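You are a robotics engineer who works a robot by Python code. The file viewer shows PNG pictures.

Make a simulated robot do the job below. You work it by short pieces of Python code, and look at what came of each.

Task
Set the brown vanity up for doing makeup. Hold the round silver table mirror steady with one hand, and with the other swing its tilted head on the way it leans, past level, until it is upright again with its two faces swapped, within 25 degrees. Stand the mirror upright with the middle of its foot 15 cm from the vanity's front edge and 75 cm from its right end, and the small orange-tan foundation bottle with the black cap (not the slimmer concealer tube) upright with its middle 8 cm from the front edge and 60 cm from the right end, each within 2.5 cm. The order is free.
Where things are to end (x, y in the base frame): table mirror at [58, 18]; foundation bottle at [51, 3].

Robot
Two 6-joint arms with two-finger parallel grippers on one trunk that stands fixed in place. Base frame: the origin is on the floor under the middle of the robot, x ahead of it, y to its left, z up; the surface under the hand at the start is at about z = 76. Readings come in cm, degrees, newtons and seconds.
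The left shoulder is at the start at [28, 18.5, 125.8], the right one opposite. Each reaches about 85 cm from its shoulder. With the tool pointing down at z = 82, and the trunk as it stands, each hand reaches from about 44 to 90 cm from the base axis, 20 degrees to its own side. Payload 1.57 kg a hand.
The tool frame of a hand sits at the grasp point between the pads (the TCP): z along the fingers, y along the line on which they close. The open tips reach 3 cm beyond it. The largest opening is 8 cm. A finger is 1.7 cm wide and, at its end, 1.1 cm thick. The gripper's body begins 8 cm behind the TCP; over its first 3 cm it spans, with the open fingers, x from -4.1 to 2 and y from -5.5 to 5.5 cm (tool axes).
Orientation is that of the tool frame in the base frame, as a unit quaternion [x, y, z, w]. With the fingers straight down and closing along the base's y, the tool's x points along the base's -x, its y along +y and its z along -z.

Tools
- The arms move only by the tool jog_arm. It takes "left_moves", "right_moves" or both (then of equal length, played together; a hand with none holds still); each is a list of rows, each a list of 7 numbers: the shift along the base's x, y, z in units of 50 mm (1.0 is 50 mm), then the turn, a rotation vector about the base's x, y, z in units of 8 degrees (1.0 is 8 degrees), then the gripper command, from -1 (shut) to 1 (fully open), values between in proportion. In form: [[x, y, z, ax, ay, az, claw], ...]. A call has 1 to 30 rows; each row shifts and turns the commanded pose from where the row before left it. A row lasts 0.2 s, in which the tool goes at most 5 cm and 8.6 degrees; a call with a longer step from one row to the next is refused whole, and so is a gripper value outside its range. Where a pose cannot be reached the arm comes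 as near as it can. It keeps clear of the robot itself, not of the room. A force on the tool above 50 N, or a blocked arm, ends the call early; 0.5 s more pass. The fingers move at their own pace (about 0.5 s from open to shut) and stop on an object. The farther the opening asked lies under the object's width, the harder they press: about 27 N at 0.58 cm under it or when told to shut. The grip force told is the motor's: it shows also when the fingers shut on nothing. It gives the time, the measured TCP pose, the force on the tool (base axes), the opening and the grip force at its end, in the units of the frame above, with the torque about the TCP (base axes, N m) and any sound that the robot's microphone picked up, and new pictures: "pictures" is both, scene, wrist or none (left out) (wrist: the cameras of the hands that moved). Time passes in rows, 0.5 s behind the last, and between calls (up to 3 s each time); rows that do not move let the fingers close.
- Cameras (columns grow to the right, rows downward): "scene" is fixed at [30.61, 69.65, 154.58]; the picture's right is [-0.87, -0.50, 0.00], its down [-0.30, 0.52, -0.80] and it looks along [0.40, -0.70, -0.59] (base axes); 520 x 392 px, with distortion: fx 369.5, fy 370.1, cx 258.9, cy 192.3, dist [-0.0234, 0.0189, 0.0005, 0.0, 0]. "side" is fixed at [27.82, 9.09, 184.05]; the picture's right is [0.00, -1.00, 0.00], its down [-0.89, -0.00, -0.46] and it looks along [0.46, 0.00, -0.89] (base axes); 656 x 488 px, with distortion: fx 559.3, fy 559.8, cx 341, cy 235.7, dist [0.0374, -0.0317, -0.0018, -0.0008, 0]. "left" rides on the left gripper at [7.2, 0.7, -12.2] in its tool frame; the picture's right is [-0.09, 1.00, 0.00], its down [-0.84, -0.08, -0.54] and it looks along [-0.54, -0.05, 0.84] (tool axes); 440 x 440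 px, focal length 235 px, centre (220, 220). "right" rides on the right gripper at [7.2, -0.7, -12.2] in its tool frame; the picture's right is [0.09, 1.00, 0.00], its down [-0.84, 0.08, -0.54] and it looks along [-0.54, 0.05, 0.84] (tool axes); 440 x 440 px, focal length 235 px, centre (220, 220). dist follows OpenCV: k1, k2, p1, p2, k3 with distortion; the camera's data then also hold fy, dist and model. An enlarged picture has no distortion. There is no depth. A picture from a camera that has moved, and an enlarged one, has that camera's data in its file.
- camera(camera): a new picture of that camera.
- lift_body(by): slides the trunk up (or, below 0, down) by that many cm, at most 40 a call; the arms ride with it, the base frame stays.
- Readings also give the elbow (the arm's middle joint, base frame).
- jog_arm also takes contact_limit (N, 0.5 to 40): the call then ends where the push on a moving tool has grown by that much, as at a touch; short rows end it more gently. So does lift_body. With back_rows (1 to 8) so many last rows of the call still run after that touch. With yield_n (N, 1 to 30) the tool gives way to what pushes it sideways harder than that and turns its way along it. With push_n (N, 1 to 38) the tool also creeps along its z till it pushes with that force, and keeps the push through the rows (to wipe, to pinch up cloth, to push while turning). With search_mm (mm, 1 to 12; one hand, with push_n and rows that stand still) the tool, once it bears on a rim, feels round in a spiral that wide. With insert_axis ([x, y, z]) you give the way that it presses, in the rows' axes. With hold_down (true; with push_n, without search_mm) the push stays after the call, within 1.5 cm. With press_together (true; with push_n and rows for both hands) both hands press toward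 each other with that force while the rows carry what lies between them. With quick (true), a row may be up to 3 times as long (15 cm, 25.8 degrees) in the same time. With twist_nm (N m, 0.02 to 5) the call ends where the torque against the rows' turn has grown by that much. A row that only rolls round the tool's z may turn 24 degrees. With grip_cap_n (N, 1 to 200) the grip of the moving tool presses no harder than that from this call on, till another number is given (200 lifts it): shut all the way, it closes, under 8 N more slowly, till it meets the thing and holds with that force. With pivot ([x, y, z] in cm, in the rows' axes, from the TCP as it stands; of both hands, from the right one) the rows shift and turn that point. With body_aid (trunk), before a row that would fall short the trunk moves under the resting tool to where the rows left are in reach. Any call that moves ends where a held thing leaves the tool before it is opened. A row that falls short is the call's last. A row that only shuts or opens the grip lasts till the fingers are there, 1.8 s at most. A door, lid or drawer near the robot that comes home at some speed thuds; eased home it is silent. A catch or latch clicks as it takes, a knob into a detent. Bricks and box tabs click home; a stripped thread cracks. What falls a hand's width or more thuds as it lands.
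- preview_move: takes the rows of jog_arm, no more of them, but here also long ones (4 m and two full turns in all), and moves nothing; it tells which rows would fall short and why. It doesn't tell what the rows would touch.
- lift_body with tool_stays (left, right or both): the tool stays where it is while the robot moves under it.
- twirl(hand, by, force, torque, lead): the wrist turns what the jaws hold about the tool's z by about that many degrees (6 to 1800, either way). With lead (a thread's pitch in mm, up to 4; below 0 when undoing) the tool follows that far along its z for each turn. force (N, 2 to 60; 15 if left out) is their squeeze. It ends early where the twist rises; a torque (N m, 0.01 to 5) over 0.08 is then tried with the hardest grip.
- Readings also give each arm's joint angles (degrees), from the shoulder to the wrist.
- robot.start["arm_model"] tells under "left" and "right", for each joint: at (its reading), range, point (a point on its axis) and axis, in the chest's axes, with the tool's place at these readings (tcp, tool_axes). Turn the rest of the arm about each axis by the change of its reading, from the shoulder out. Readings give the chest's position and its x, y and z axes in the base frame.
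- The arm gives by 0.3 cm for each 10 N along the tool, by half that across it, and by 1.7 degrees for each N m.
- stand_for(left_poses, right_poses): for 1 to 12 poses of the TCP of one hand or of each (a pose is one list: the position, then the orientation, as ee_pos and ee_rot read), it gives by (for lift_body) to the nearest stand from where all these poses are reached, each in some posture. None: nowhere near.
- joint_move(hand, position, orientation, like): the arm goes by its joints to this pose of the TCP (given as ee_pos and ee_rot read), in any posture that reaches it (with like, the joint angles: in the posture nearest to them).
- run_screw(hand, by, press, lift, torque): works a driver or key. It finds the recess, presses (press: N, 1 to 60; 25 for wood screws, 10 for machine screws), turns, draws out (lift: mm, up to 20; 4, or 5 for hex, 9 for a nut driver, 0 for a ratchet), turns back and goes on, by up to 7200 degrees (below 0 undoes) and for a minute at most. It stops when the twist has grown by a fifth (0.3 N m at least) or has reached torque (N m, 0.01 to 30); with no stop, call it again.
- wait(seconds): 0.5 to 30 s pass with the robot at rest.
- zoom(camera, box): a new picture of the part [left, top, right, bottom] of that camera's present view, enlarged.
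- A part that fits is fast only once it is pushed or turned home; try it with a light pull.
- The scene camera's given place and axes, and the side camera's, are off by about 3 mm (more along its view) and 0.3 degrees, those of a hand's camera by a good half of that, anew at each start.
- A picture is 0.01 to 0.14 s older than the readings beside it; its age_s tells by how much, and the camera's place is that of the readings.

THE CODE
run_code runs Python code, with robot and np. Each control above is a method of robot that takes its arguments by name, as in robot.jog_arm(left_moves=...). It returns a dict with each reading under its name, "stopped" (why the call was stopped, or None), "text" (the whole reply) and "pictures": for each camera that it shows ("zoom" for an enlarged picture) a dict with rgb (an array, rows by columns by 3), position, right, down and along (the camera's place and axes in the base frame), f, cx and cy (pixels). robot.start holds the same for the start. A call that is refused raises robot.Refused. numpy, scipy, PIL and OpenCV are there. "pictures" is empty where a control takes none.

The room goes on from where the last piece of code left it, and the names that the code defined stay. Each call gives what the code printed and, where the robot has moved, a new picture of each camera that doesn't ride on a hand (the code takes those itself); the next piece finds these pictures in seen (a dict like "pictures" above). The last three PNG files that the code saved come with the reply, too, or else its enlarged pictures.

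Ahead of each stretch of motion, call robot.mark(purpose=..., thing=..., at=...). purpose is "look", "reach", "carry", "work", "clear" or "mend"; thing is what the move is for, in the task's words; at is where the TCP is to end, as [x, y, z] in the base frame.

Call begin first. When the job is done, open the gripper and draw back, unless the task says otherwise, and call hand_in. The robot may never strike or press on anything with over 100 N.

Request:
begin()

```text
The code runs in /workdir/runs/start0.
t: 0.0
left_ee_pos: [51.51, 31.83, 135.17]
left_ee_rot: [0.0, 1.0, 0.0, 0.0]
left_force: [1.1, 0.6, 0.7]
left_wrist_torque: [-0.02, 0.0, 0.02]
left_grip_width: 8.01
left_finger_force: 0.1
left_joint angles: [29.5, -10.1, 0.0, 109.0, 0.0, 81.1, -29.5]
left_elbow: [25.76, 17.35, 158.76]
right_ee_pos: [59.2, -17.26, 128.95]
right_ee_rot: [0.0, 1.0, 0.0, 0.0]
right_force: [0.9, -0.4, 0.2]
right_wrist_torque: [0.01, 0.0, 0.01]
right_grip_width: 8.0
right_finger_force: 0.0
right_joint angles: [-2.3, -1.6, 0.0, 112.8, 0.0, 68.8, 2.3]
right_elbow: [30.64, -18.5, 158.84]
trunk travel left (down, up): [-85.3, 13.7]
chest position: [28.06, -0.05, 125.75]
chest axes: [[1.0, -0.0002, -0.0001], [0.0002, 1.0, 0.0], [0.0001, 0.0, 1.0]]
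at 0 s; pictures: scene, side
```

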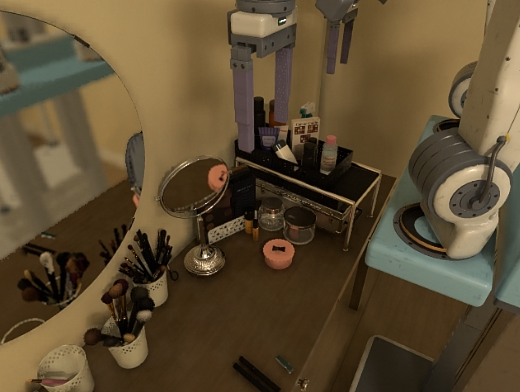

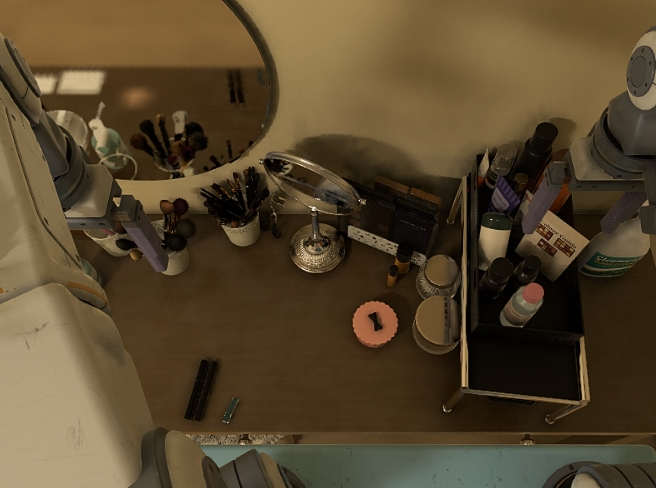

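```python
import json
print({k:(v if k not in('pictures','text') else None) for k,v in robot.start.items()})
from PIL import Image
z1=robot.zoom(camera="side",box=[245,135,385,285])
z2=robot.zoom(camera="scene",box=[140,145,270,285])
z3=robot.zoom(camera="side",box=[345,225,455,335])
for z in (z1,z2,z3):
    p=z['pictures']['zoom'];print({k:(v.shape if k=='rgb' else v) for k,v in p.items()})
```

```text
{'stopped': None, 'text': None, 't': 0.0, 'left_ee_pos': [51.51, 31.83, 135.17], 'left_ee_rot': [0.0, 1.0, 0.0, 0.0], 'left_force': [1.1, 0.6, 0.7], 'left_wrist_torque': [-0.02, 0.0, 0.02], 'left_grip_width': 8.01, 'left_finger_force': 0.1, 'left_joint angles': [29.5, -10.1, 0.0, 109.0, 0.0, 81.1, -29.5], 'left_elbow': [25.76, 17.35, 158.76], 'right_ee_pos': [59.2, -17.26, 128.95], 'right_ee_rot': [0.0, 1.0, 0.0, 0.0], 'right_force': [0.9, -0.4, 0.2], 'right_wrist_torque': [0.01, 0.0, 0.01], 'right_grip_width': 8.0, 'right_finger_force': 0.0, 'right_joint angles': [-2.3, -1.6, 0.0, 112.8, 0.0, 68.8, 2.3], 'right_elbow': [30.64, -18.5, 158.84], 'trunk travel left (down, up)': [-85.3, 13.7], 'chest position': [28.06, -0.05, 125.75], 'chest axes': [[1.0, -0.0002, -0.0001], [0.0002, 1.0, 0.0], [0.0001, 0.0, 1.0]], 'pictures': None, 'arm_model': {'left': {'at': [29.54, -10.12, 0.0, 109.02, -0.01, 81.1, -29.54], 'range': [[-112.0, 112.0], [-18.0, 155.0], [0.0, 0.0], [2.0, 147.0], [-164.0, 164.0], [-115.0, 115.0], [-172.0, 172.0]], 'point': [[-0.01, 18.5, -9.99], [-0.01, 18.5, 0.01], [-1.52, 17.64, 9.72], [-2.0, 17.37, 32.98], [6.5, 22.19, 35.05], [23.53, 31.84, 31.99], [23.53, 31.84, 24.99]], 'axis': [[-0.0001, 0.0, 1.0], [-0.493, 0.87, 0.0], [0.0, 0.0, 0.0], [-0.493, 0.87, 0.0], [-0.8596, -0.487, 0.1546], [-0.493, 0.8701, 0.0001], [-0.0001, -0.0001, 1.0]], 'slides': [False, False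, False, False, False, False, False], 'tcp': [23.53, 31.84, 9.49], 'tool_axes': [[-1.0, 0.0002, -0.0001], [0.0002, 1.0, 0.0001], [0.0001, 0.0001, -1.0]]}, 'right': {'at': [-2.32, -1.57, 0.0, 112.82, 0.01, 68.76, 2.32], 'range': [[-112.0, 112.0], [-18.0, 155.0], [0.0, 0.0], [2.0, 147.0], [-164.0, 164.0], [-115.0, 115.0], [-172.0, 172.0]], 'point': [[-0.01, -18.5, -9.99], [-0.01, -18.5, 0.01], [-0.28, -18.51, 9.87], [2.63, -18.39, 32.96], [12.6, -17.99, 32.89], [31.06, -17.24, 25.71], [31.05, -17.24, 18.71]], 'axis': [[0.0001, 0.0, -1.0], [-0.0405, 0.9992, 0.0], [0.0, 0.0, 0.0], [-0.0405, 0.9992, 0.0], [0.9313, 0.0377, -0.3624], [-0.0404, 0.9992, 0.0002], [-0.0002, 0.0002, -1.0]], 'slides': [False, False, False, False, False, False, False], 'tcp': [31.05, -17.24, 3.21], 'tool_axes': [[-1.0, 0.0002, 0.0002], [0.0002, 1.0, 0.0002], [-0.0002, 0.0002, -1.0]]}}}
{'position': array([ 27.82,   9.09, 184.05]), 'right': array([ 0.0028, -1.    ,  0.    ]), 'down': array([-0.8862, -0.0025, -0.4633]), 'along': array([ 0.4633,  0.0013, -0.8862]), 'f': 1826.6, 'cx': 412.7, 'cy': 327.7, 'age_s': 0.105, 'rgb': (489, 656, 3)}
{'position': array([ 30.61,  69.65, 154.58]), 'right': array([-0.8665, -0.4992,  0.    ]), 'down': array([-0.2967,  0.515 , -0.8042]), 'along': array([ 0.4015, -0.6968, -0.5944]), 'f': 1032.0, 'cx': 410.9, 'cy': 132.2, 'age_s': 0.123, 'rgb': (392, 520, 3)}
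{'position': array([ 27.82,   9.09, 184.05]), 'right': array([ 0.0028, -1.    ,  0.    ]), 'down': array([-0.8862, -0.0025, -0.4633]), 'along': array([ 0.4633,  0.0013, -0.8862]), 'f': 2486.9, 'cx': 65.8, 'cy': 47.5, 'age_s': 0.105, 'rgb': (489, 656, 3)}
at 0 s; pictures: 002_zoom.png, 003_zoom.png, 004_zoom.png
```

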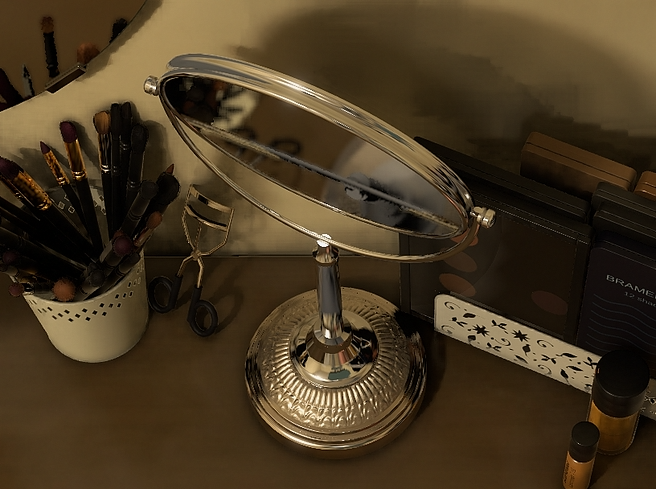

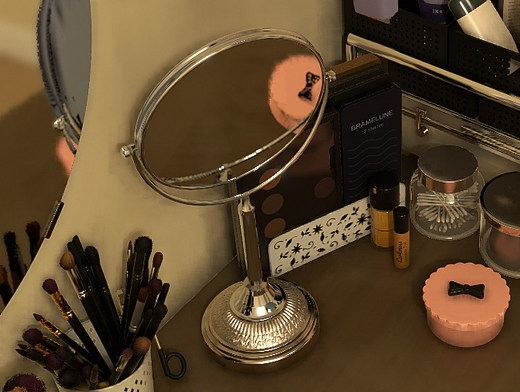

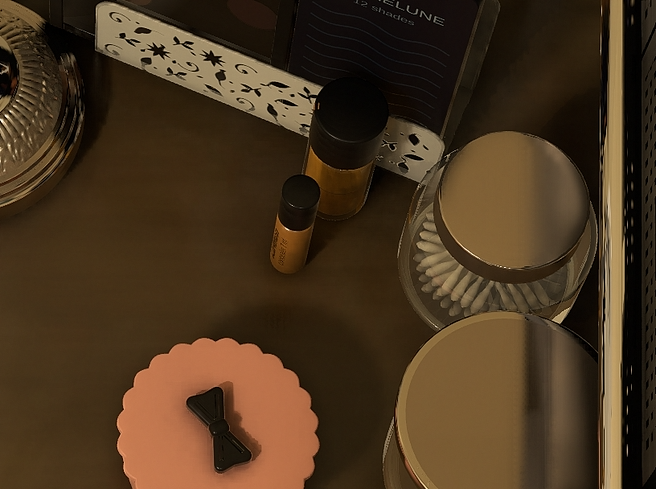

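```python
from PIL import Image, ImageDraw
import cv2
from scipy.spatial.transform import Rotation as R
Z={}
def ray(p,u,v):
    d=np.array(p['along'])+np.array(p['right'])*(u-p['cx'])/p['f']+np.array(p['down'])*(v-p['cy'])/p.get('fy',p['f'])
    return np.array(p['position'],float),d/np.linalg.norm(d)
def proj(p,X):
    d=np.array(X,float)-np.array(p['position'])
    a=d@np.array(p['along'])
    return np.stack([p['cx']+p['f']*(d@np.array(p['right']))/a,p['cy']+p['f']*(d@np.array(p['down']))/a],-1)
def tri(*obs):
    A=np.zeros((3,3));b=np.zeros(3);rs=[]
    for p,u,v in obs:
        o,d=ray(p,u,v);M=np.eye(3)-np.outer(d,d);A+=M;b+=M@o;rs.append((o,M))
    X=np.linalg.solve(A,b)
    return X.round(2),[round(float(np.linalg.norm(M@(X-o))),2) for o,M in rs]
def onz(p,u,v,z):
    o,d=ray(p,u,v);return (o+d*(z-o[2])/d[2]).round(2)
def show(p,name,s=2,gam=0.7,pts=None,grid=False):
    a=(255*(p['rgb']/255.)**gam).astype(np.uint8)
    im=Image.fromarray(a).resize((int(a.shape[1]*s),int(a.shape[0]*s)),Image.LANCZOS)
    d=ImageDraw.Draw(im)
    if pts is not None:
        for X in pts:
            u,v=proj(p,X);u=(u+.5)*s-.5;v=(v+.5)*s-.5
            d.ellipse([u-1.5,v-1.5,u+1.5,v+1.5],fill=(0,255,0))
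    im.save(name)
def zm(cam,box):
    return robot.zoom(camera=cam,box=box)['pictures']['zoom']
Z['s1']=z1['pictures']['zoom'];Z['c1']=z2['pictures']['zoom'];Z['s2']=z3['pictures']['zoom']
Z['sh']=zm('side',[252,138,372,228]);Z['ch']=zm('scene',[150,150,245,222]);Z['cb']=zm('scene',[215,195,310,267])
show(Z['sh'],'a.png');show(Z['ch'],'b.png');show(Z['cb'],'c.png')
print(tri((Z['s1'],151,86),(Z['c1'],127,151)),tri((Z['s1'],487,217),(Z['c1'],331,76)))
print(tri((Z['s1'],325,240),(Z['c1'],245,199)))
```

```text
(array([ 84.4 ,  23.21, 103.23]), [0.22, 0.22]) (array([ 76.31,   5.34, 103.07]), [0.27, 0.27])
(array([80.57, 14.21, 93.23]), [0.37, 0.37])
at 0 s; pictures: a.png, b.png, c.png
```

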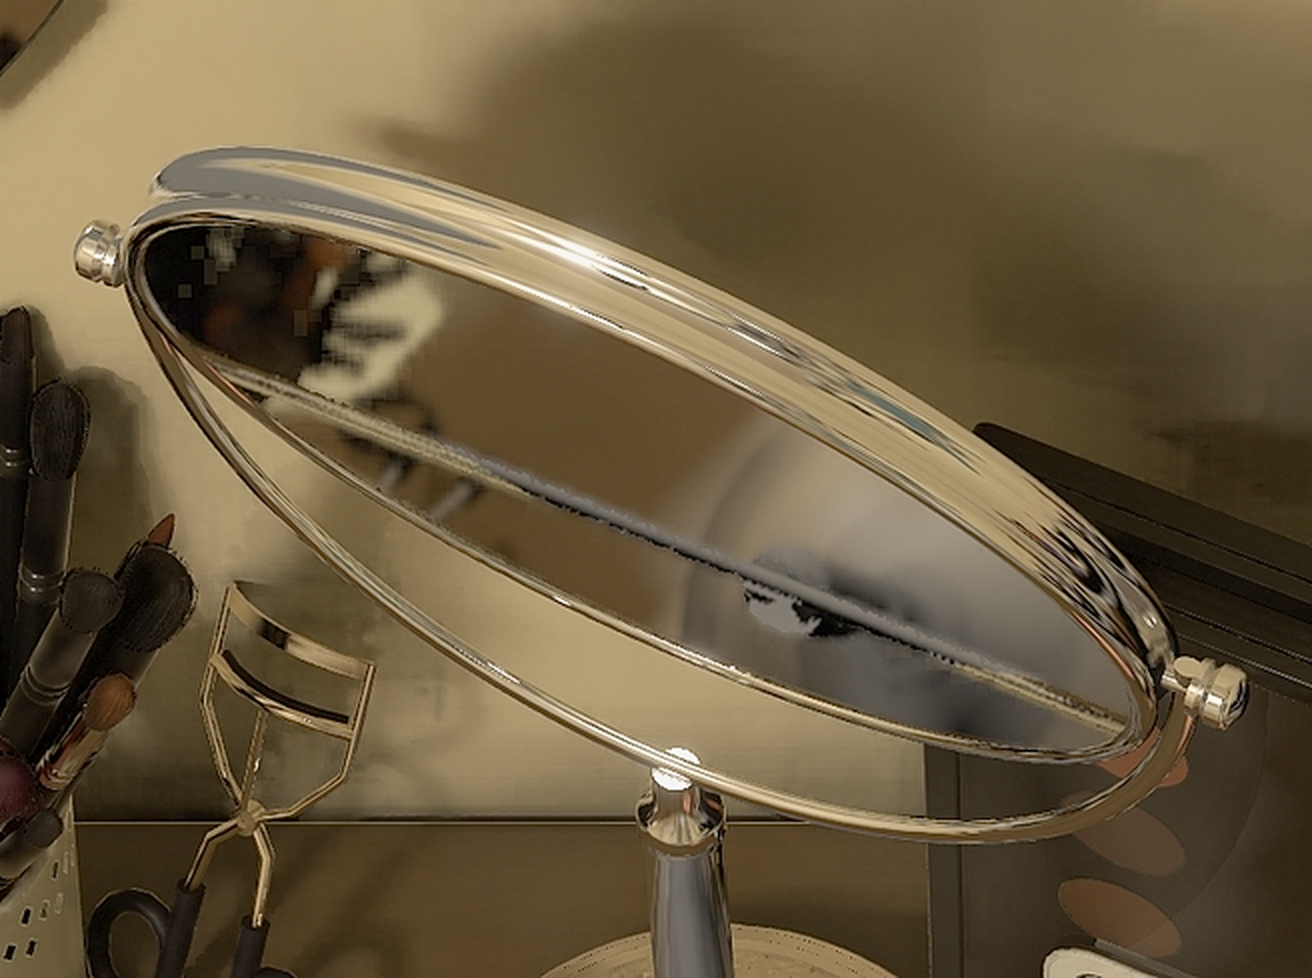

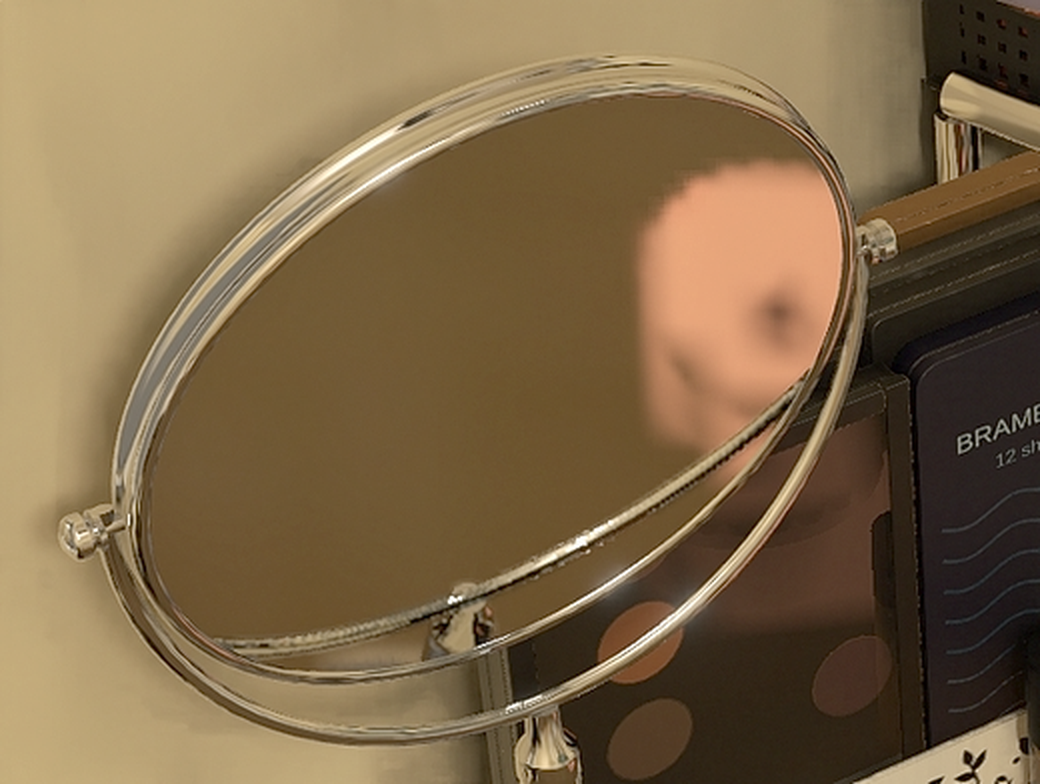

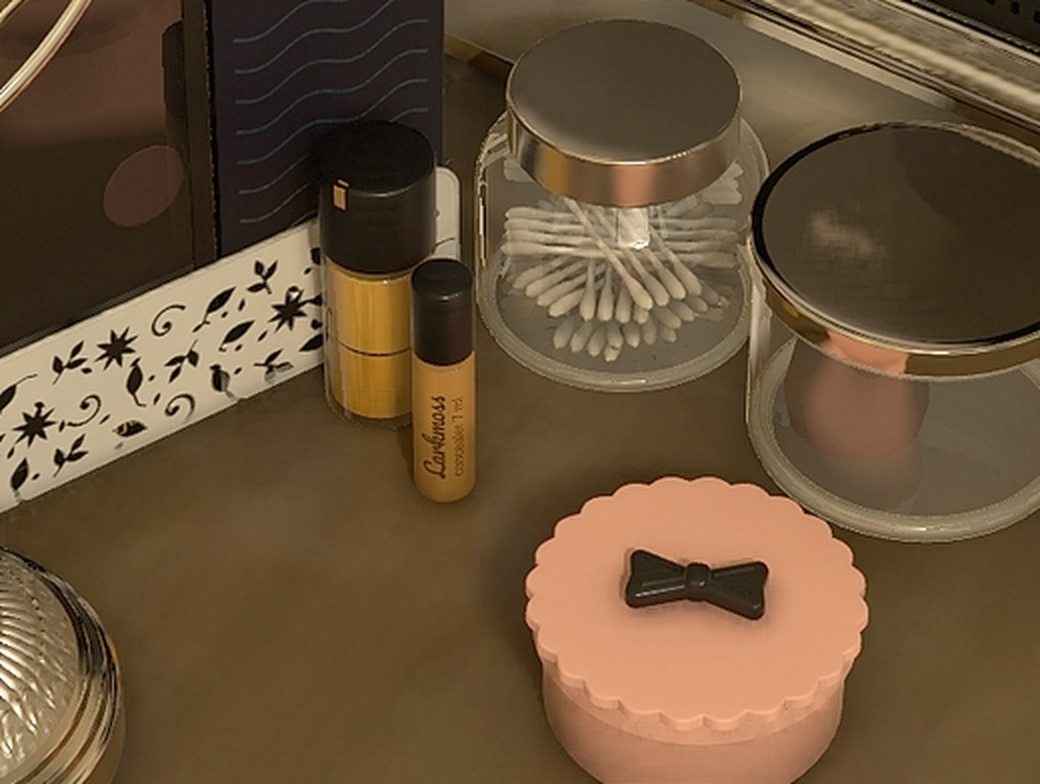

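```python
from scipy.optimize import least_squares
def h(u,v): return ((u+.5)/2-.5,(v+.5)/2-.5)
kL=tri((Z['sh'],*h(98,252)),(Z['ch'],*h(80,535)));kR=tri((Z['sh'],*h(1220,697)),(Z['ch'],*h(880,240)))
print(kL,kR)
C0=(kL[0]+kR[0])/2; ax=(kL[0]-kR[0]);print(np.linalg.norm(ax));ax[2]=0;ax/=np.linalg.norm(ax);print(C0,ax,np.degrees(np.arctan2(ax[0],ax[1])))
nb=np.array([ax[1],-ax[0],0]) # away from robot
# glass edge
ps=[(140,255),(165,228),(230,222),(330,243),(450,286),(600,350),(780,442),(950,550),(1080,650),(1130,715),(1100,745),(1020,748),(900,722),(740,668),(560,590),(380,485),(250,395),(170,320)]
pc=[(152,520),(165,440),(230,325),(350,210),(500,125),(640,95),(750,108),(820,160),(842,240),(820,350),(740,470),(620,570),(470,645),(330,672),(230,655),(170,600)]
def circ(c,tilt,r,off,n=360):
    up=np.array([0,0,1.])*np.cos(tilt)-nb*np.sin(tilt); nf=-nb*np.cos(tilt)-np.array([0,0,1.])*np.sin(tilt)
    a=np.linspace(0,2*np.pi,n)
    return c+off*nf+r*(np.outer(np.cos(a),ax)+np.outer(np.sin(a),up))
def res(x):
    P=circ(C0+np.array([0,0,x[3]])+ax*x[4],x[0],x[1],x[2],1500);o=[]
    for p,pts in((Z['sh'],ps),(Z['ch'],pc)):
        q=proj(p,P)
        for t in pts:o.append(np.min(np.linalg.norm(q-np.array(h(*t)),axis=1)))
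    return np.array(o)
r=least_squares(res,[.3,8,.5,0,0]);print(np.degrees(r.x[0]),r.x,np.abs(r.fun).mean())
show(Z['sh'],'a.png',pts=np.vstack([circ(C0,r.x[0],8.6,.7,90),circ(C0,r.x[0],8.6,-.7,90)]))
print('bottle top',tri((Z['s2'],351,108),(Z['cb'],*h(377,156))))
print('conc top',tri((Z['s2'],300.5,191),(Z['cb'],*h(442,277))))
print('jar1 top',tri((Z['s2'],514,199),(Z['cb'],*h(624,92))))
print('pink',tri((Z['s2'],219,428),(Z['cb'],*h(698,577))))
print('palette holder corner',tri((Z['s2'],442,142),(Z['cb'],*h(455,170))))
print('foot',[onz(Z['s1'],*t,76.5) for t in[(245,378),(427,375),(335,452)]],[onz(Z['c1'],*t,76.5) for t in[(201,325),(320,325),(262,372)]])
Z['sf']=zm('side',[265,195,375,280]);Z['cf']=zm('scene',[162,210,252,280])
show(Z['sf'],'b.png');show(Z['cf'],'c.png')
```

```text
(array([ 84.51,  23.24, 103.16]), [0.21, 0.21]) (array([ 76.23,   5.33, 103.11]), [0.24, 0.24])
19.731421641635453
[ 80.37   14.285 103.135] [0.41963659 0.9076922  0.        ] 24.811646317006456
15.941141153731829 [ 2.78225400e-01  8.58623702e+00  4.16470579e-01 -8.18630951e-02
  8.27249284e-03] 4.32068760645246
bottle top (array([76.39, -3.5 , 84.7 ]), [0.33, 0.33])
conc top (array([72.94, -1.21, 83.48]), [0.29, 0.29])
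jar1 top (array([ 72.46, -10.59,  83.65]), [0.33, 0.33])
pink (array([63.1 ,  2.49, 80.25]), [0.26, 0.26])
palette holder corner (array([76.56, -8.06, 80.88]), [0.31, 0.31])
foot [array([80.3 , 20.22, 76.5 ]), array([80.55,  8.3 , 76.5 ]), array([75.03, 14.21, 76.5 ])] [array([85.38, 17.32, 76.5 ]), array([74.9 , 11.29, 76.5 ]), array([76.34, 19.17, 76.5 ])]
at 0 s; pictures: a.png, b.png, c.png
```

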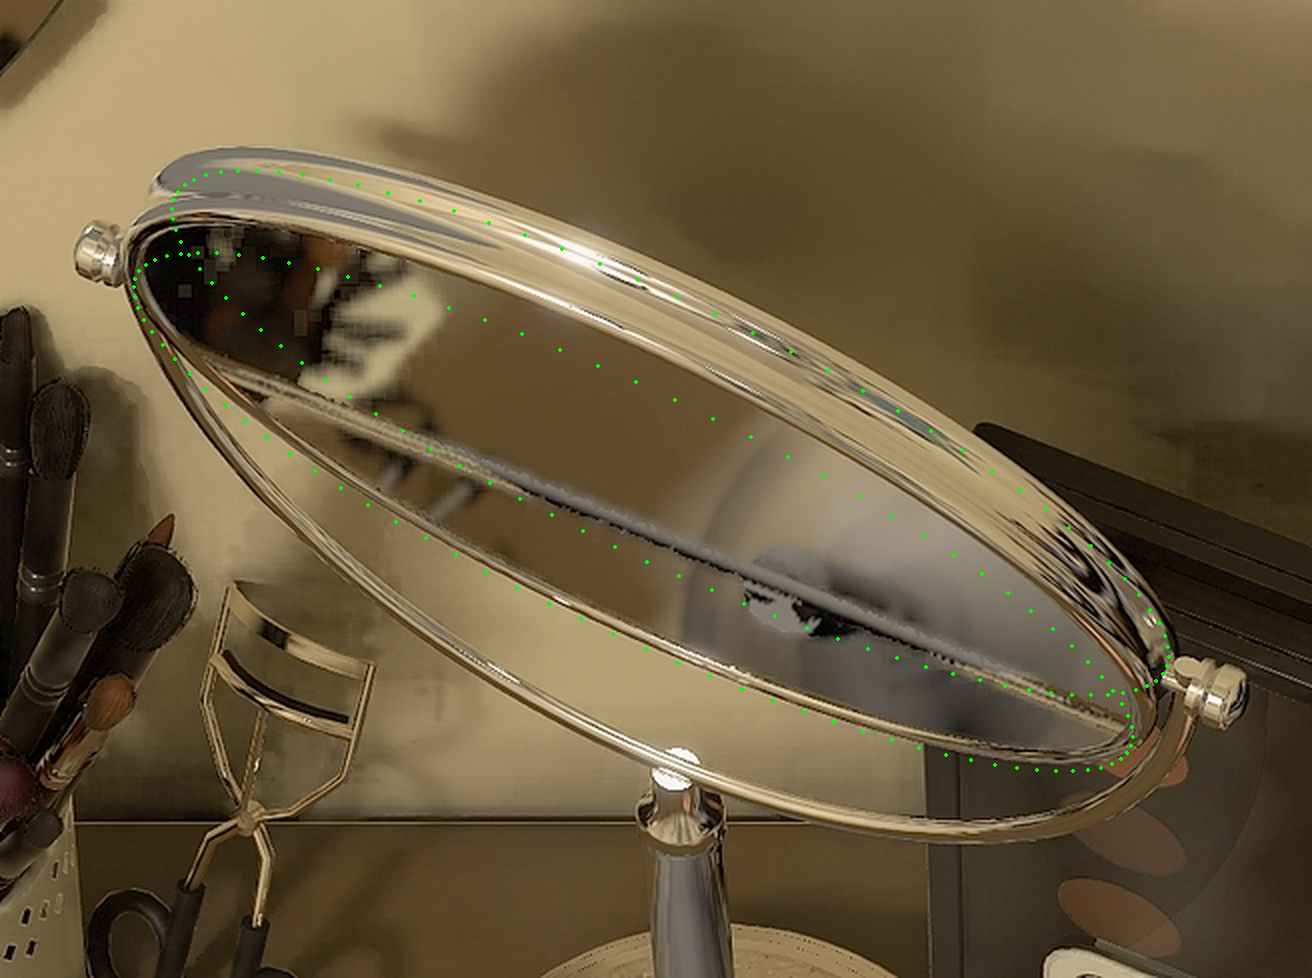

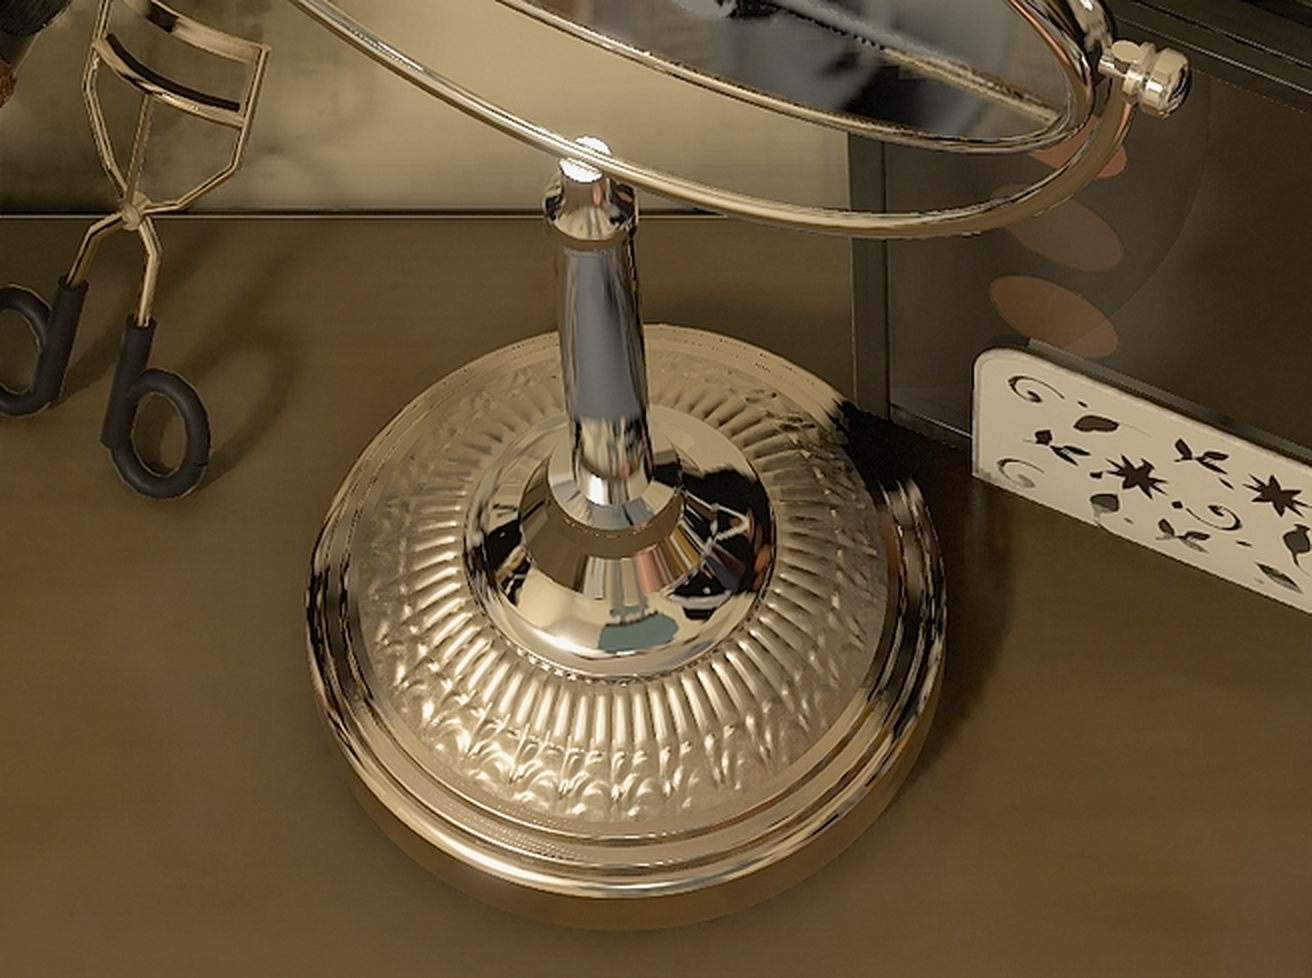

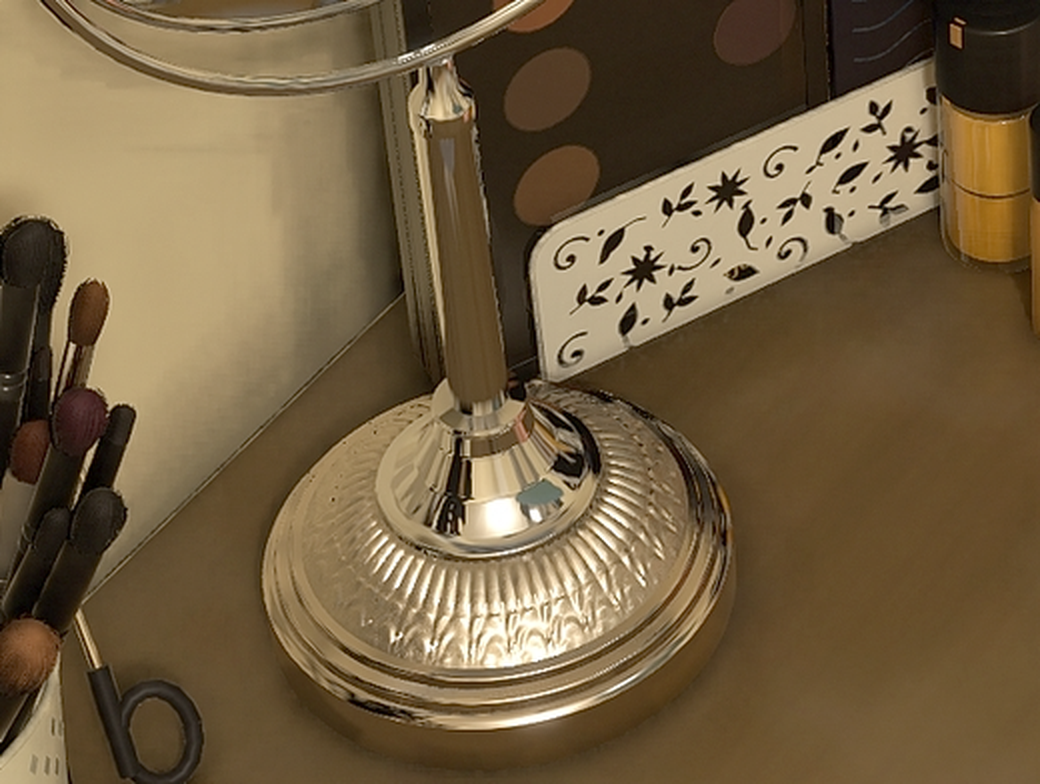

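```python
Z['sp']=zm('side',[335,110,615,320]);Z['cp']=zm('scene',[200,85,400,275])
show(Z['sp'],'a.png',gam=.55);show(Z['cp'],'b.png',gam=.55)
Z['cg']=zm('scene',[180,0,400,166]);show(Z['cg'],'c.png')
```

```text
at 0 s; pictures: a.png, b.png, c.png
```

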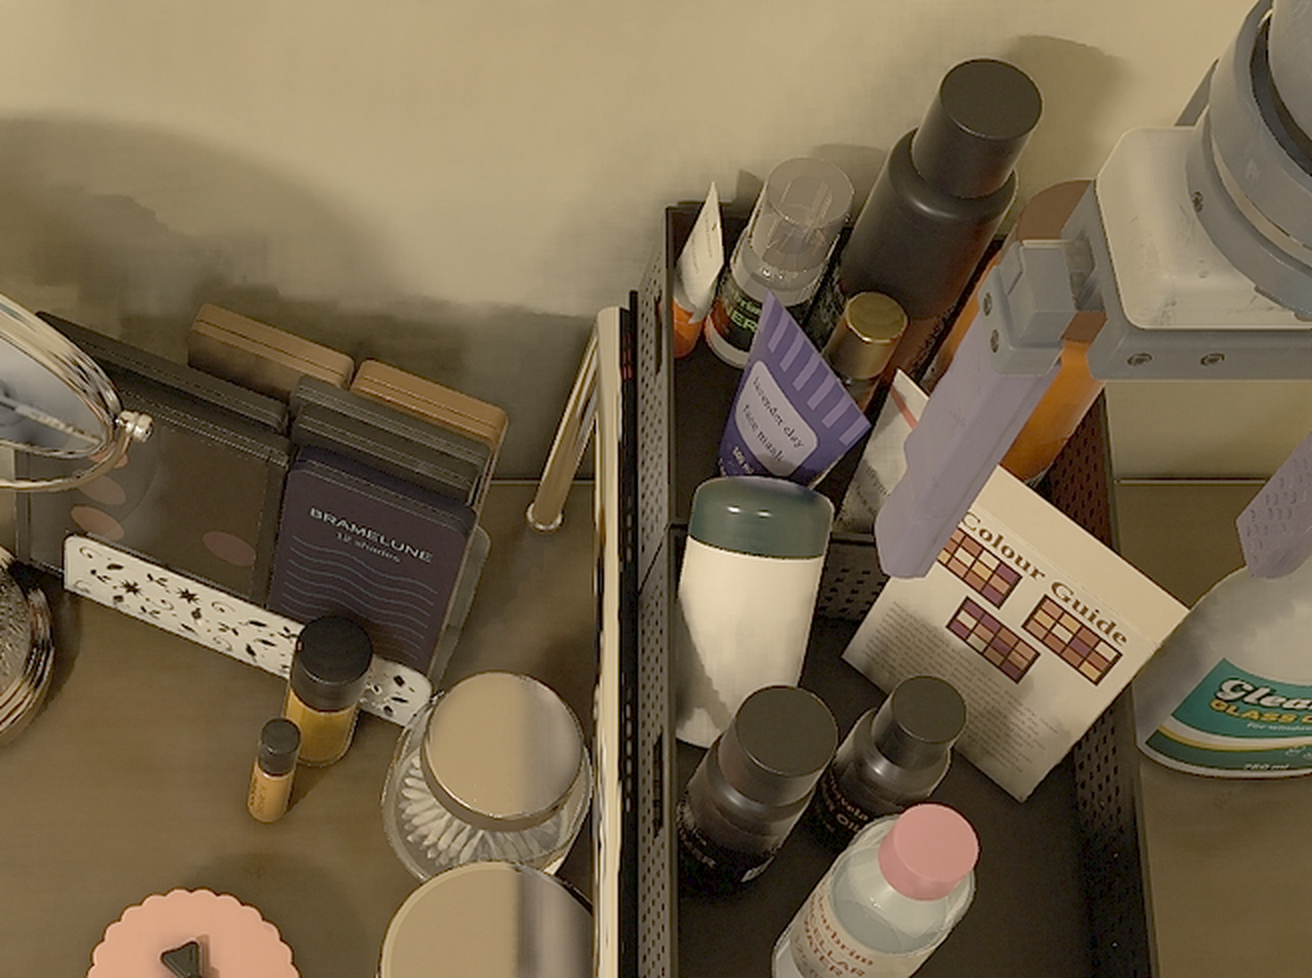

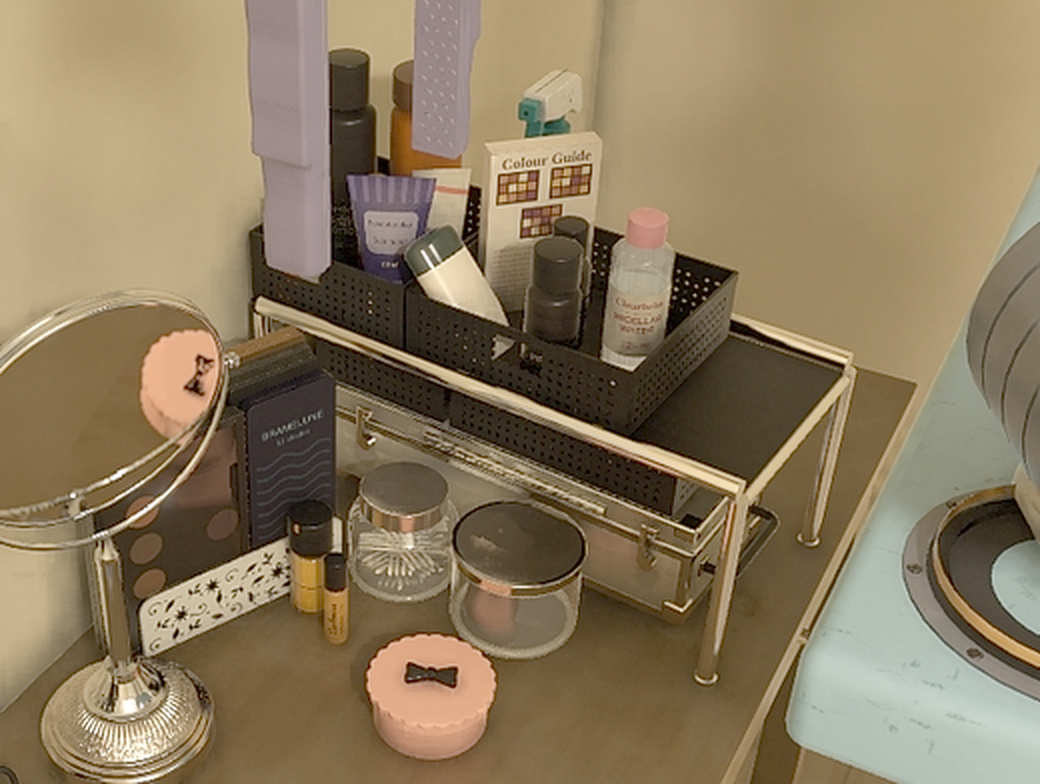

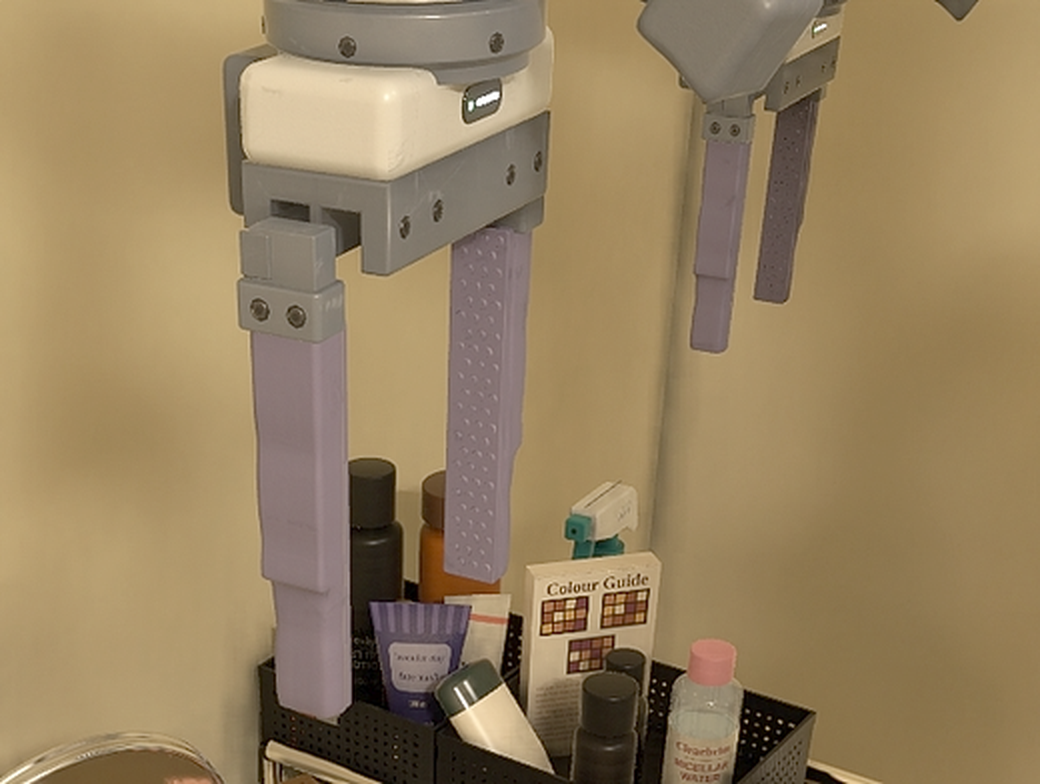

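```python
Z['L0']=robot.camera(camera='left')['pictures']['left'];Z['R0']=robot.camera(camera='right')['pictures']['right']
show(Z['L0'],'a.png');show(Z['R0'],'b.png')
Z['sall']=zm('side',[0,0,656,488]);show(Z['sall'],'c.png')
```

```text
at 0 s; pictures: a.png, b.png, c.png
```

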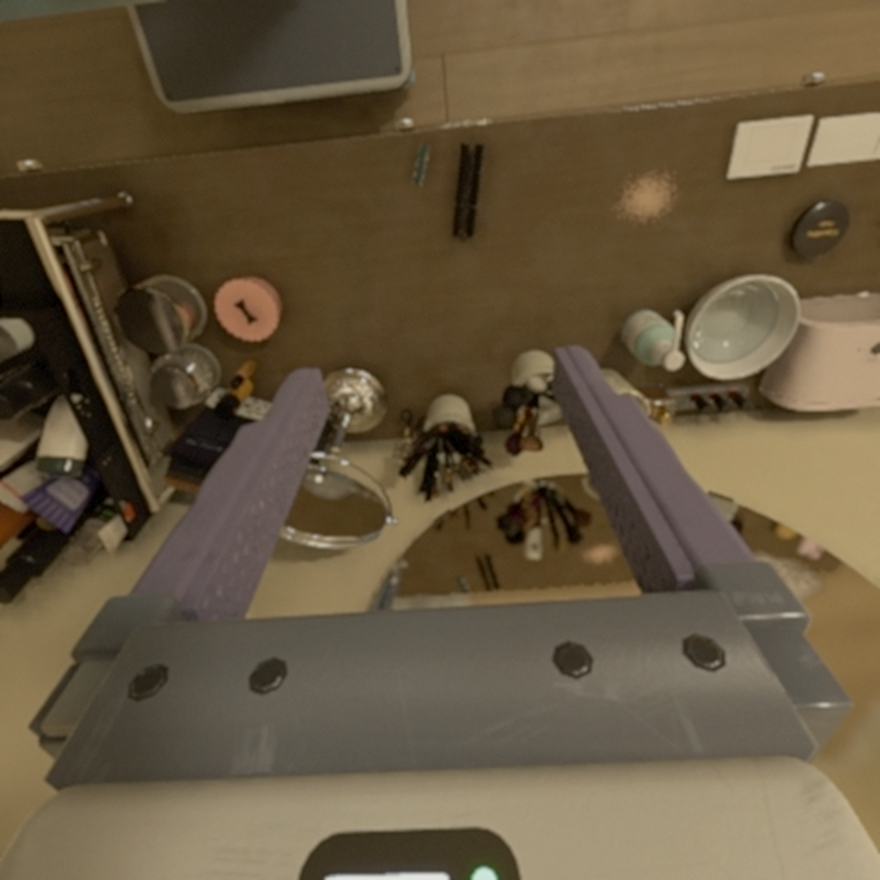

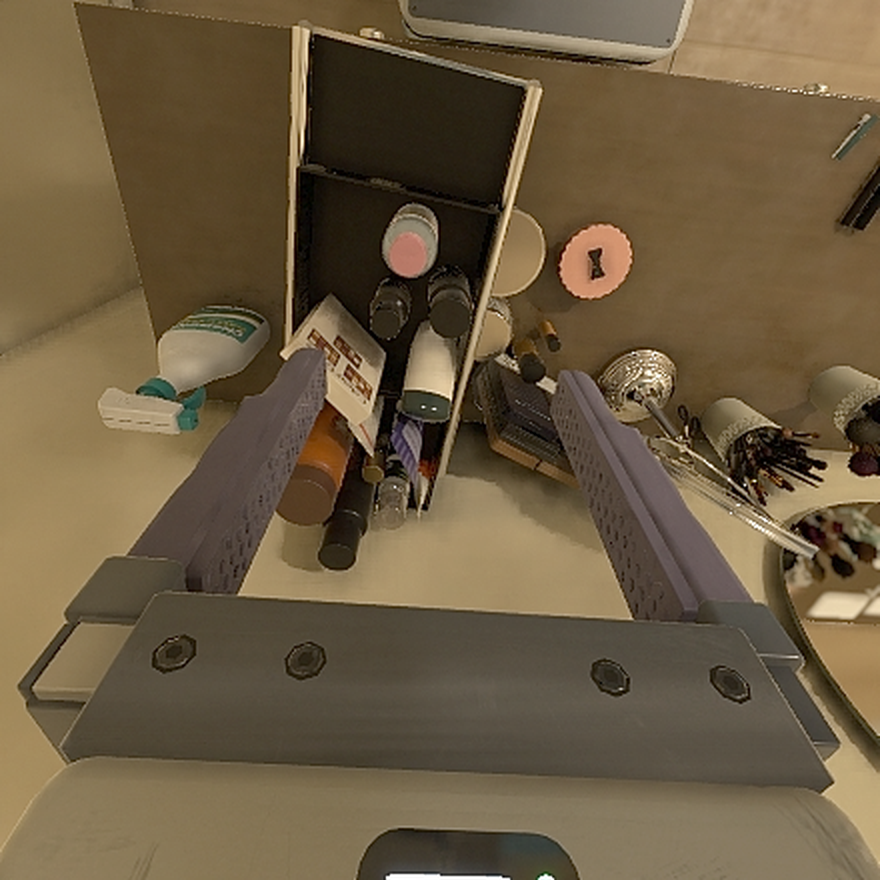

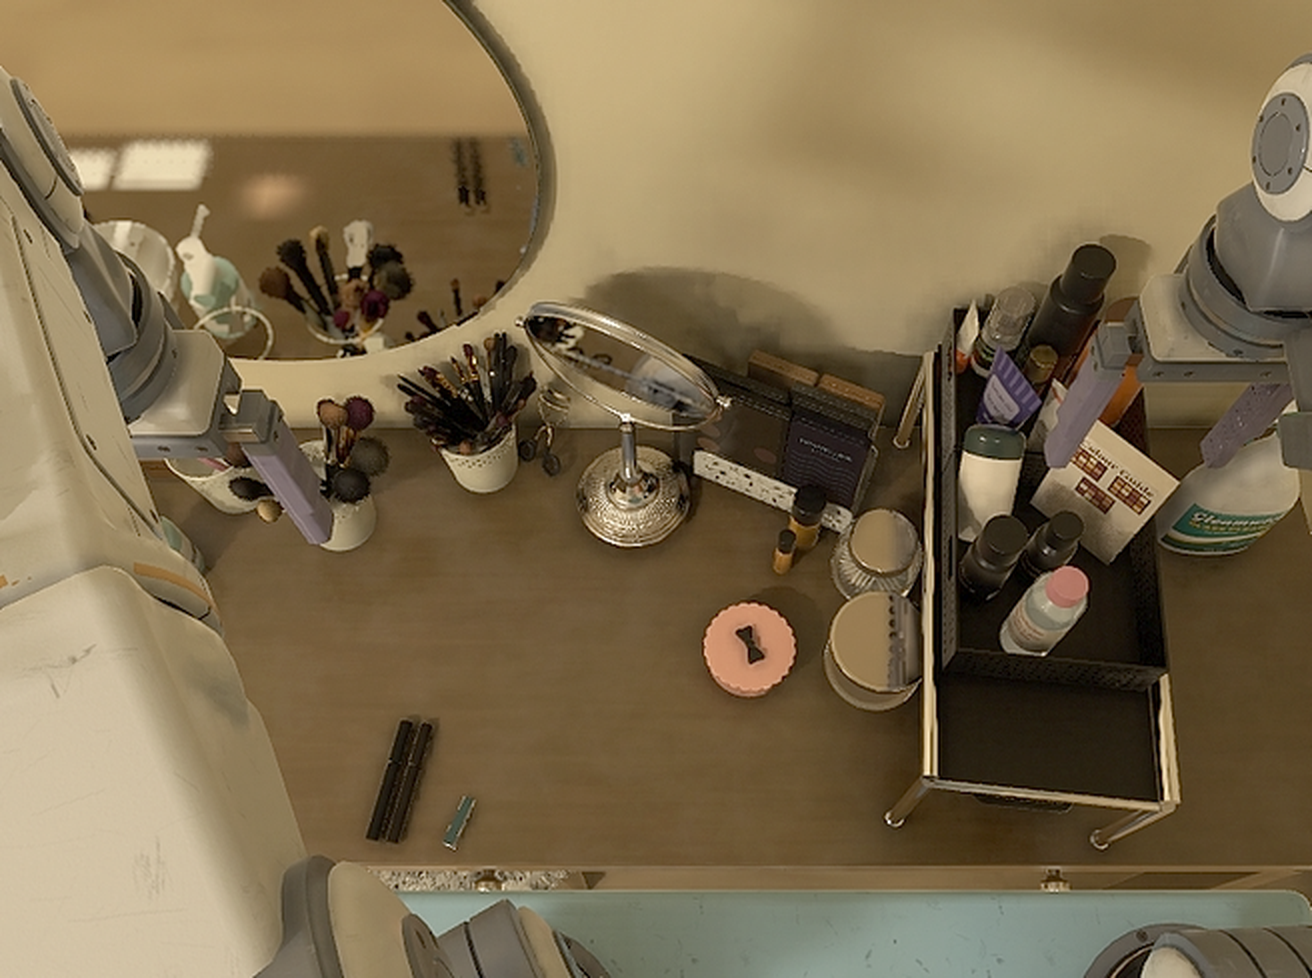

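```python
sp,cp=Z['sp'],Z['cp']
for n,a,b in [('bram TL',(298,462),(247,408)),('bram TR',(472,518),(333,376)),('rail back',(612,315),(260,302)),('green cap',(765,495),(428,240)),('black cap',(785,730),(557,249)),('pink cap',(935,845),(648,217)),('guide TR',(1188,608),(598,134)),('tall',(990,98),(349,58)),('lav L',(770,293),(348,177)),('holder L top',(70,537),(143,600)),('holder L bot',(66,587),(145,657)),('basket back',(668,207),(251,231))]:
    print(n,tri((sp,*h(*a)),(cp,*h(*b))))
sa=Z['sall']
print('rail front',tri((sa,*h(930,778)),(cp,*h(738,488))))
print('basket front',tri((sa,*h(955,650)),(cp,*h(634,374))))
print('leg foot',tri((sa,*h(894,821)),(cp,*h(706,679))))
print('front edge',onz(sa,*h(600,868),76),onz(sa,*h(1200,868),76))
print('right end',onz(Z['R0'],*h(75,3),76),onz(cp,*h(916,384),76))
print('pencils',onz(sa,*h(425,722),76.5),onz(sa,*h(375,838),76.5),onz(sa,*h(470,797),76.5),onz(sa,*h(450,848),76.5))
print('cups',onz(sa,*h(487,465),76),onz(sa,*h(340,520),76))
print('bottle 3 views',tri((Z['s2'],351,108),(Z['cb'],*h(377,156)),(Z['R0'],*h(534,370))))
print('bottle base',onz(Z['s2'],333,221,76),onz(Z['s2'],315,108,84.7),onz(Z['s2'],388,108,84.7))
Z['call']=zm('scene',[0,0,520,392]);show(Z['call'],'a.png')
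Z['R0z']=zm('right',[290,160,420,290]);show(Z['R0z'],'b.png')

AM=robot.start['arm_model']
def fk(hand,q,chest=(28.06,-0.05,125.75)):
    m=AM[hand];Rm=np.eye(3);t=np.zeros(3);pts=[]
    for i in range(7):
        p=np.array(m['point'][i]);a=np.array(m['axis'][i])
        pts.append(Rm@p+t+chest)
        if np.linalg.norm(a)<.5: continue
        Ri=R.from_rotvec(a/np.linalg.norm(a)*np.radians(q[i]-m['at'][i])).as_matrix()
        t=t+Rm@(p-Ri@p);Rm=Rm@Ri
    return Rm@np.array(m['tcp'])+t+chest,Rm@np.array(m['tool_axes']).T,np.array(pts)
IDX=[0,1,3,4,5,6]
def ik(hand,P,Rt,q0,chest=(28.06,-0.05,125.75)):
    rg=np.array(AM[hand]['range'])[IDX]
    def full(x):
        q=np.zeros(7);q[IDX]=x;return q
    def f(x):
        p,Rm,_=fk(hand,full(x),chest)
        return np.r_[p-P,20*R.from_matrix(Rm@Rt.T).as_rotvec()]
    r=least_squares(f,np.clip(np.array(q0)[IDX],rg[:,0]+.01,rg[:,1]-.01),bounds=(rg[:,0],rg[:,1]))
    return full(r.x),np.linalg.norm(r.fun)
def ori(az,down,roll=0):
    # fingers point to azimuth az, 'down' degrees below level; camera on the under/robot side
    return (R.from_euler('z',az,degrees=True)*R.from_euler('y',90+down,degrees=True)*R.from_euler('z',roll,degrees=True)).as_matrix()
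print(ori(0,90).round(2))
np.set_printoptions(suppress=True,precision=2,linewidth=150)
for P in ([80.35,14.3,86.5],[58,18,86.5]):
  for az in (-25,-45,-60,-80):
    for dn in (15,30):
        q,e=ik('left',np.array(P),ori(az,dn),[20,70,0,90,30,-50,-20]);pts=fk('left',q)[2]
        print(P,az,dn,q.round(0),round(e,2),'elbow',pts[3].round(0),'wrist',pts[5].round(0))
```

```text
bram TL (array([80.04, -1.31, 94.11]), [0.31, 0.31])
bram TR (array([77.36, -8.1 , 93.88]), [0.55, 0.55])
rail back (array([ 87.57, -14.69,  93.36]), [0.29, 0.29])
green cap (array([ 74.61, -17.47, 101.07]), [0.33, 0.33])
black cap (array([ 64.02, -16.08, 103.89]), [0.24, 0.24])
pink cap (array([ 59.09, -19.72, 105.93]), [0.21, 0.21])
guide TR (array([ 67.01, -29.26, 106.49]), [0.53, 0.53])
tall (array([ 85.34, -24.48, 110.3 ]), [0.42, 0.42])
lav L (array([ 81.36, -17.7 , 104.28]), [0.25, 0.25])
holder L top (array([83.54,  7.61, 81.6 ]), [0.22, 0.22])
holder L bot (array([83.91,  7.72, 75.93]), [0.28, 0.28])
basket back (array([ 89.15, -16.08,  98.57]), [0.39, 0.39])
rail front (array([ 47.73, -10.66,  93.22]), [0.1, 0.1])
basket front (array([ 56.46, -12.55,  98.27]), [0.29, 0.29])
leg foot (array([ 47.5 , -10.69,  75.84]), [0.2, 0.2])
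front edge [43.43 16.54 76.  ] [ 43.58 -38.25  76.  ]
right end [ 43.69 -56.44  76.  ] [ 43.2 -56.3  76. ]
pencils [56.72 33.86 76.5 ] [45.93 37.3  76.5 ] [49.65 28.89 76.5 ] [45.06 30.31 76.5 ]
cups [85.04 30.3  76.  ] [78.42 45.3  76.  ]
bottle 3 views (array([76.22, -3.41, 84.82]), [0.43, 0.25, 0.19])
bottle base [75.08 -3.42 76.  ] [76.75 -1.87 84.7 ] [76.76 -5.11 84.7 ]
[[-1.  0.  0.]
 [ 0.  1.  0.]
 [-0.  0. -1.]]
[80.35, 14.3, 86.5] -25 15 [  9.  91.   0.  96. -33. -80.  -4.] 0.0 elbow [ 60.  23. 122.] wrist [61. 23. 92.]
[80.35, 14.3, 86.5] -25 30 [  7.  82.   0. 102. -31. -63.  -2.] 0.0 elbow [ 61.  22. 127.] wrist [63. 23. 98.]
[80.35, 14.3, 86.5] -45 15 [ 17.  92.   0.  83. -63. -73.   4.] 0.0 elbow [ 59.  28. 121.] wrist [65. 30. 92.]
[80.35, 14.3, 86.5] -45 30 [ 14.  83.   0.  91. -62. -57.   6.] 0.0 elbow [ 60.  26. 126.] wrist [67. 28. 98.]
[80.35, 14.3, 86.5] -60 15 [ 20.  95.   0.  69. -84. -73.  17.] 0.0 elbow [ 59.  29. 119.] wrist [69. 33. 92.]
[80.35, 14.3, 86.5] -60 30 [ 17.  85.   0.  79. -86. -58.  18.] 0.0 elbow [ 60.  28. 125.] wrist [71. 31. 98.]
[80.35, 14.3, 86.5] -80 15 [  20.  107.    0.   34. -107.  -84.   39.] 0.0 elbow [ 57.  29. 113.] wrist [77. 36. 92.]
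[80.35, 14.3, 86.5] -80 30 [  17.   93.    0.   55. -113.  -69.   35.] 0.0 elbow [ 59.  28. 121.] wrist [77. 33. 98.]
[58, 18, 86.5] -25 15 [ 40. 102.   0. 123. -62. -96. -40.] 0.0 elbow [ 52.  39. 116.] wrist [38. 27. 92.]
[58, 18, 86.5] -25 30 [ 32.  92.   0. 133. -47. -89. -37.] 0.0 elbow [ 56.  36. 121.] wrist [40. 26. 98.]
[58, 18, 86.5] -45 15 [ 46.  95.   0. 115. -83. -77. -31.] 0.0 elbow [ 51.  42. 119.] wrist [43. 33. 92.]
[58, 18, 86.5] -45 30 [ 40.  86.   0. 125. -69. -67. -34.] 0.0 elbow [ 54.  39. 125.] wrist [44. 32. 98.]
[58, 18, 86.5] -60 15 [ 44.  92.   0. 107. -98. -71. -20.] 0.0 elbow [ 52.  41. 121.] wrist [47. 37. 92.]
[58, 18, 86.5] -60 30 [ 39.  83.   0. 118. -87. -59. -24.] 0.0 elbow [ 54.  39. 126.] wrist [48. 35. 98.]
[58, 18, 86.5] -80 15 [  39.   91.    0.   95. -117.  -72.   -5.] 0.0 elbow [ 54.  39. 122.] wrist [54. 39. 92.]
[58, 18, 86.5] -80 30 [  35.   82.    0.  106. -111.  -57.   -9.] 0.0 elbow [ 55.  37. 127.] wrist [55. 37. 98.]
at 0 s; pictures: a.png, b.png
```

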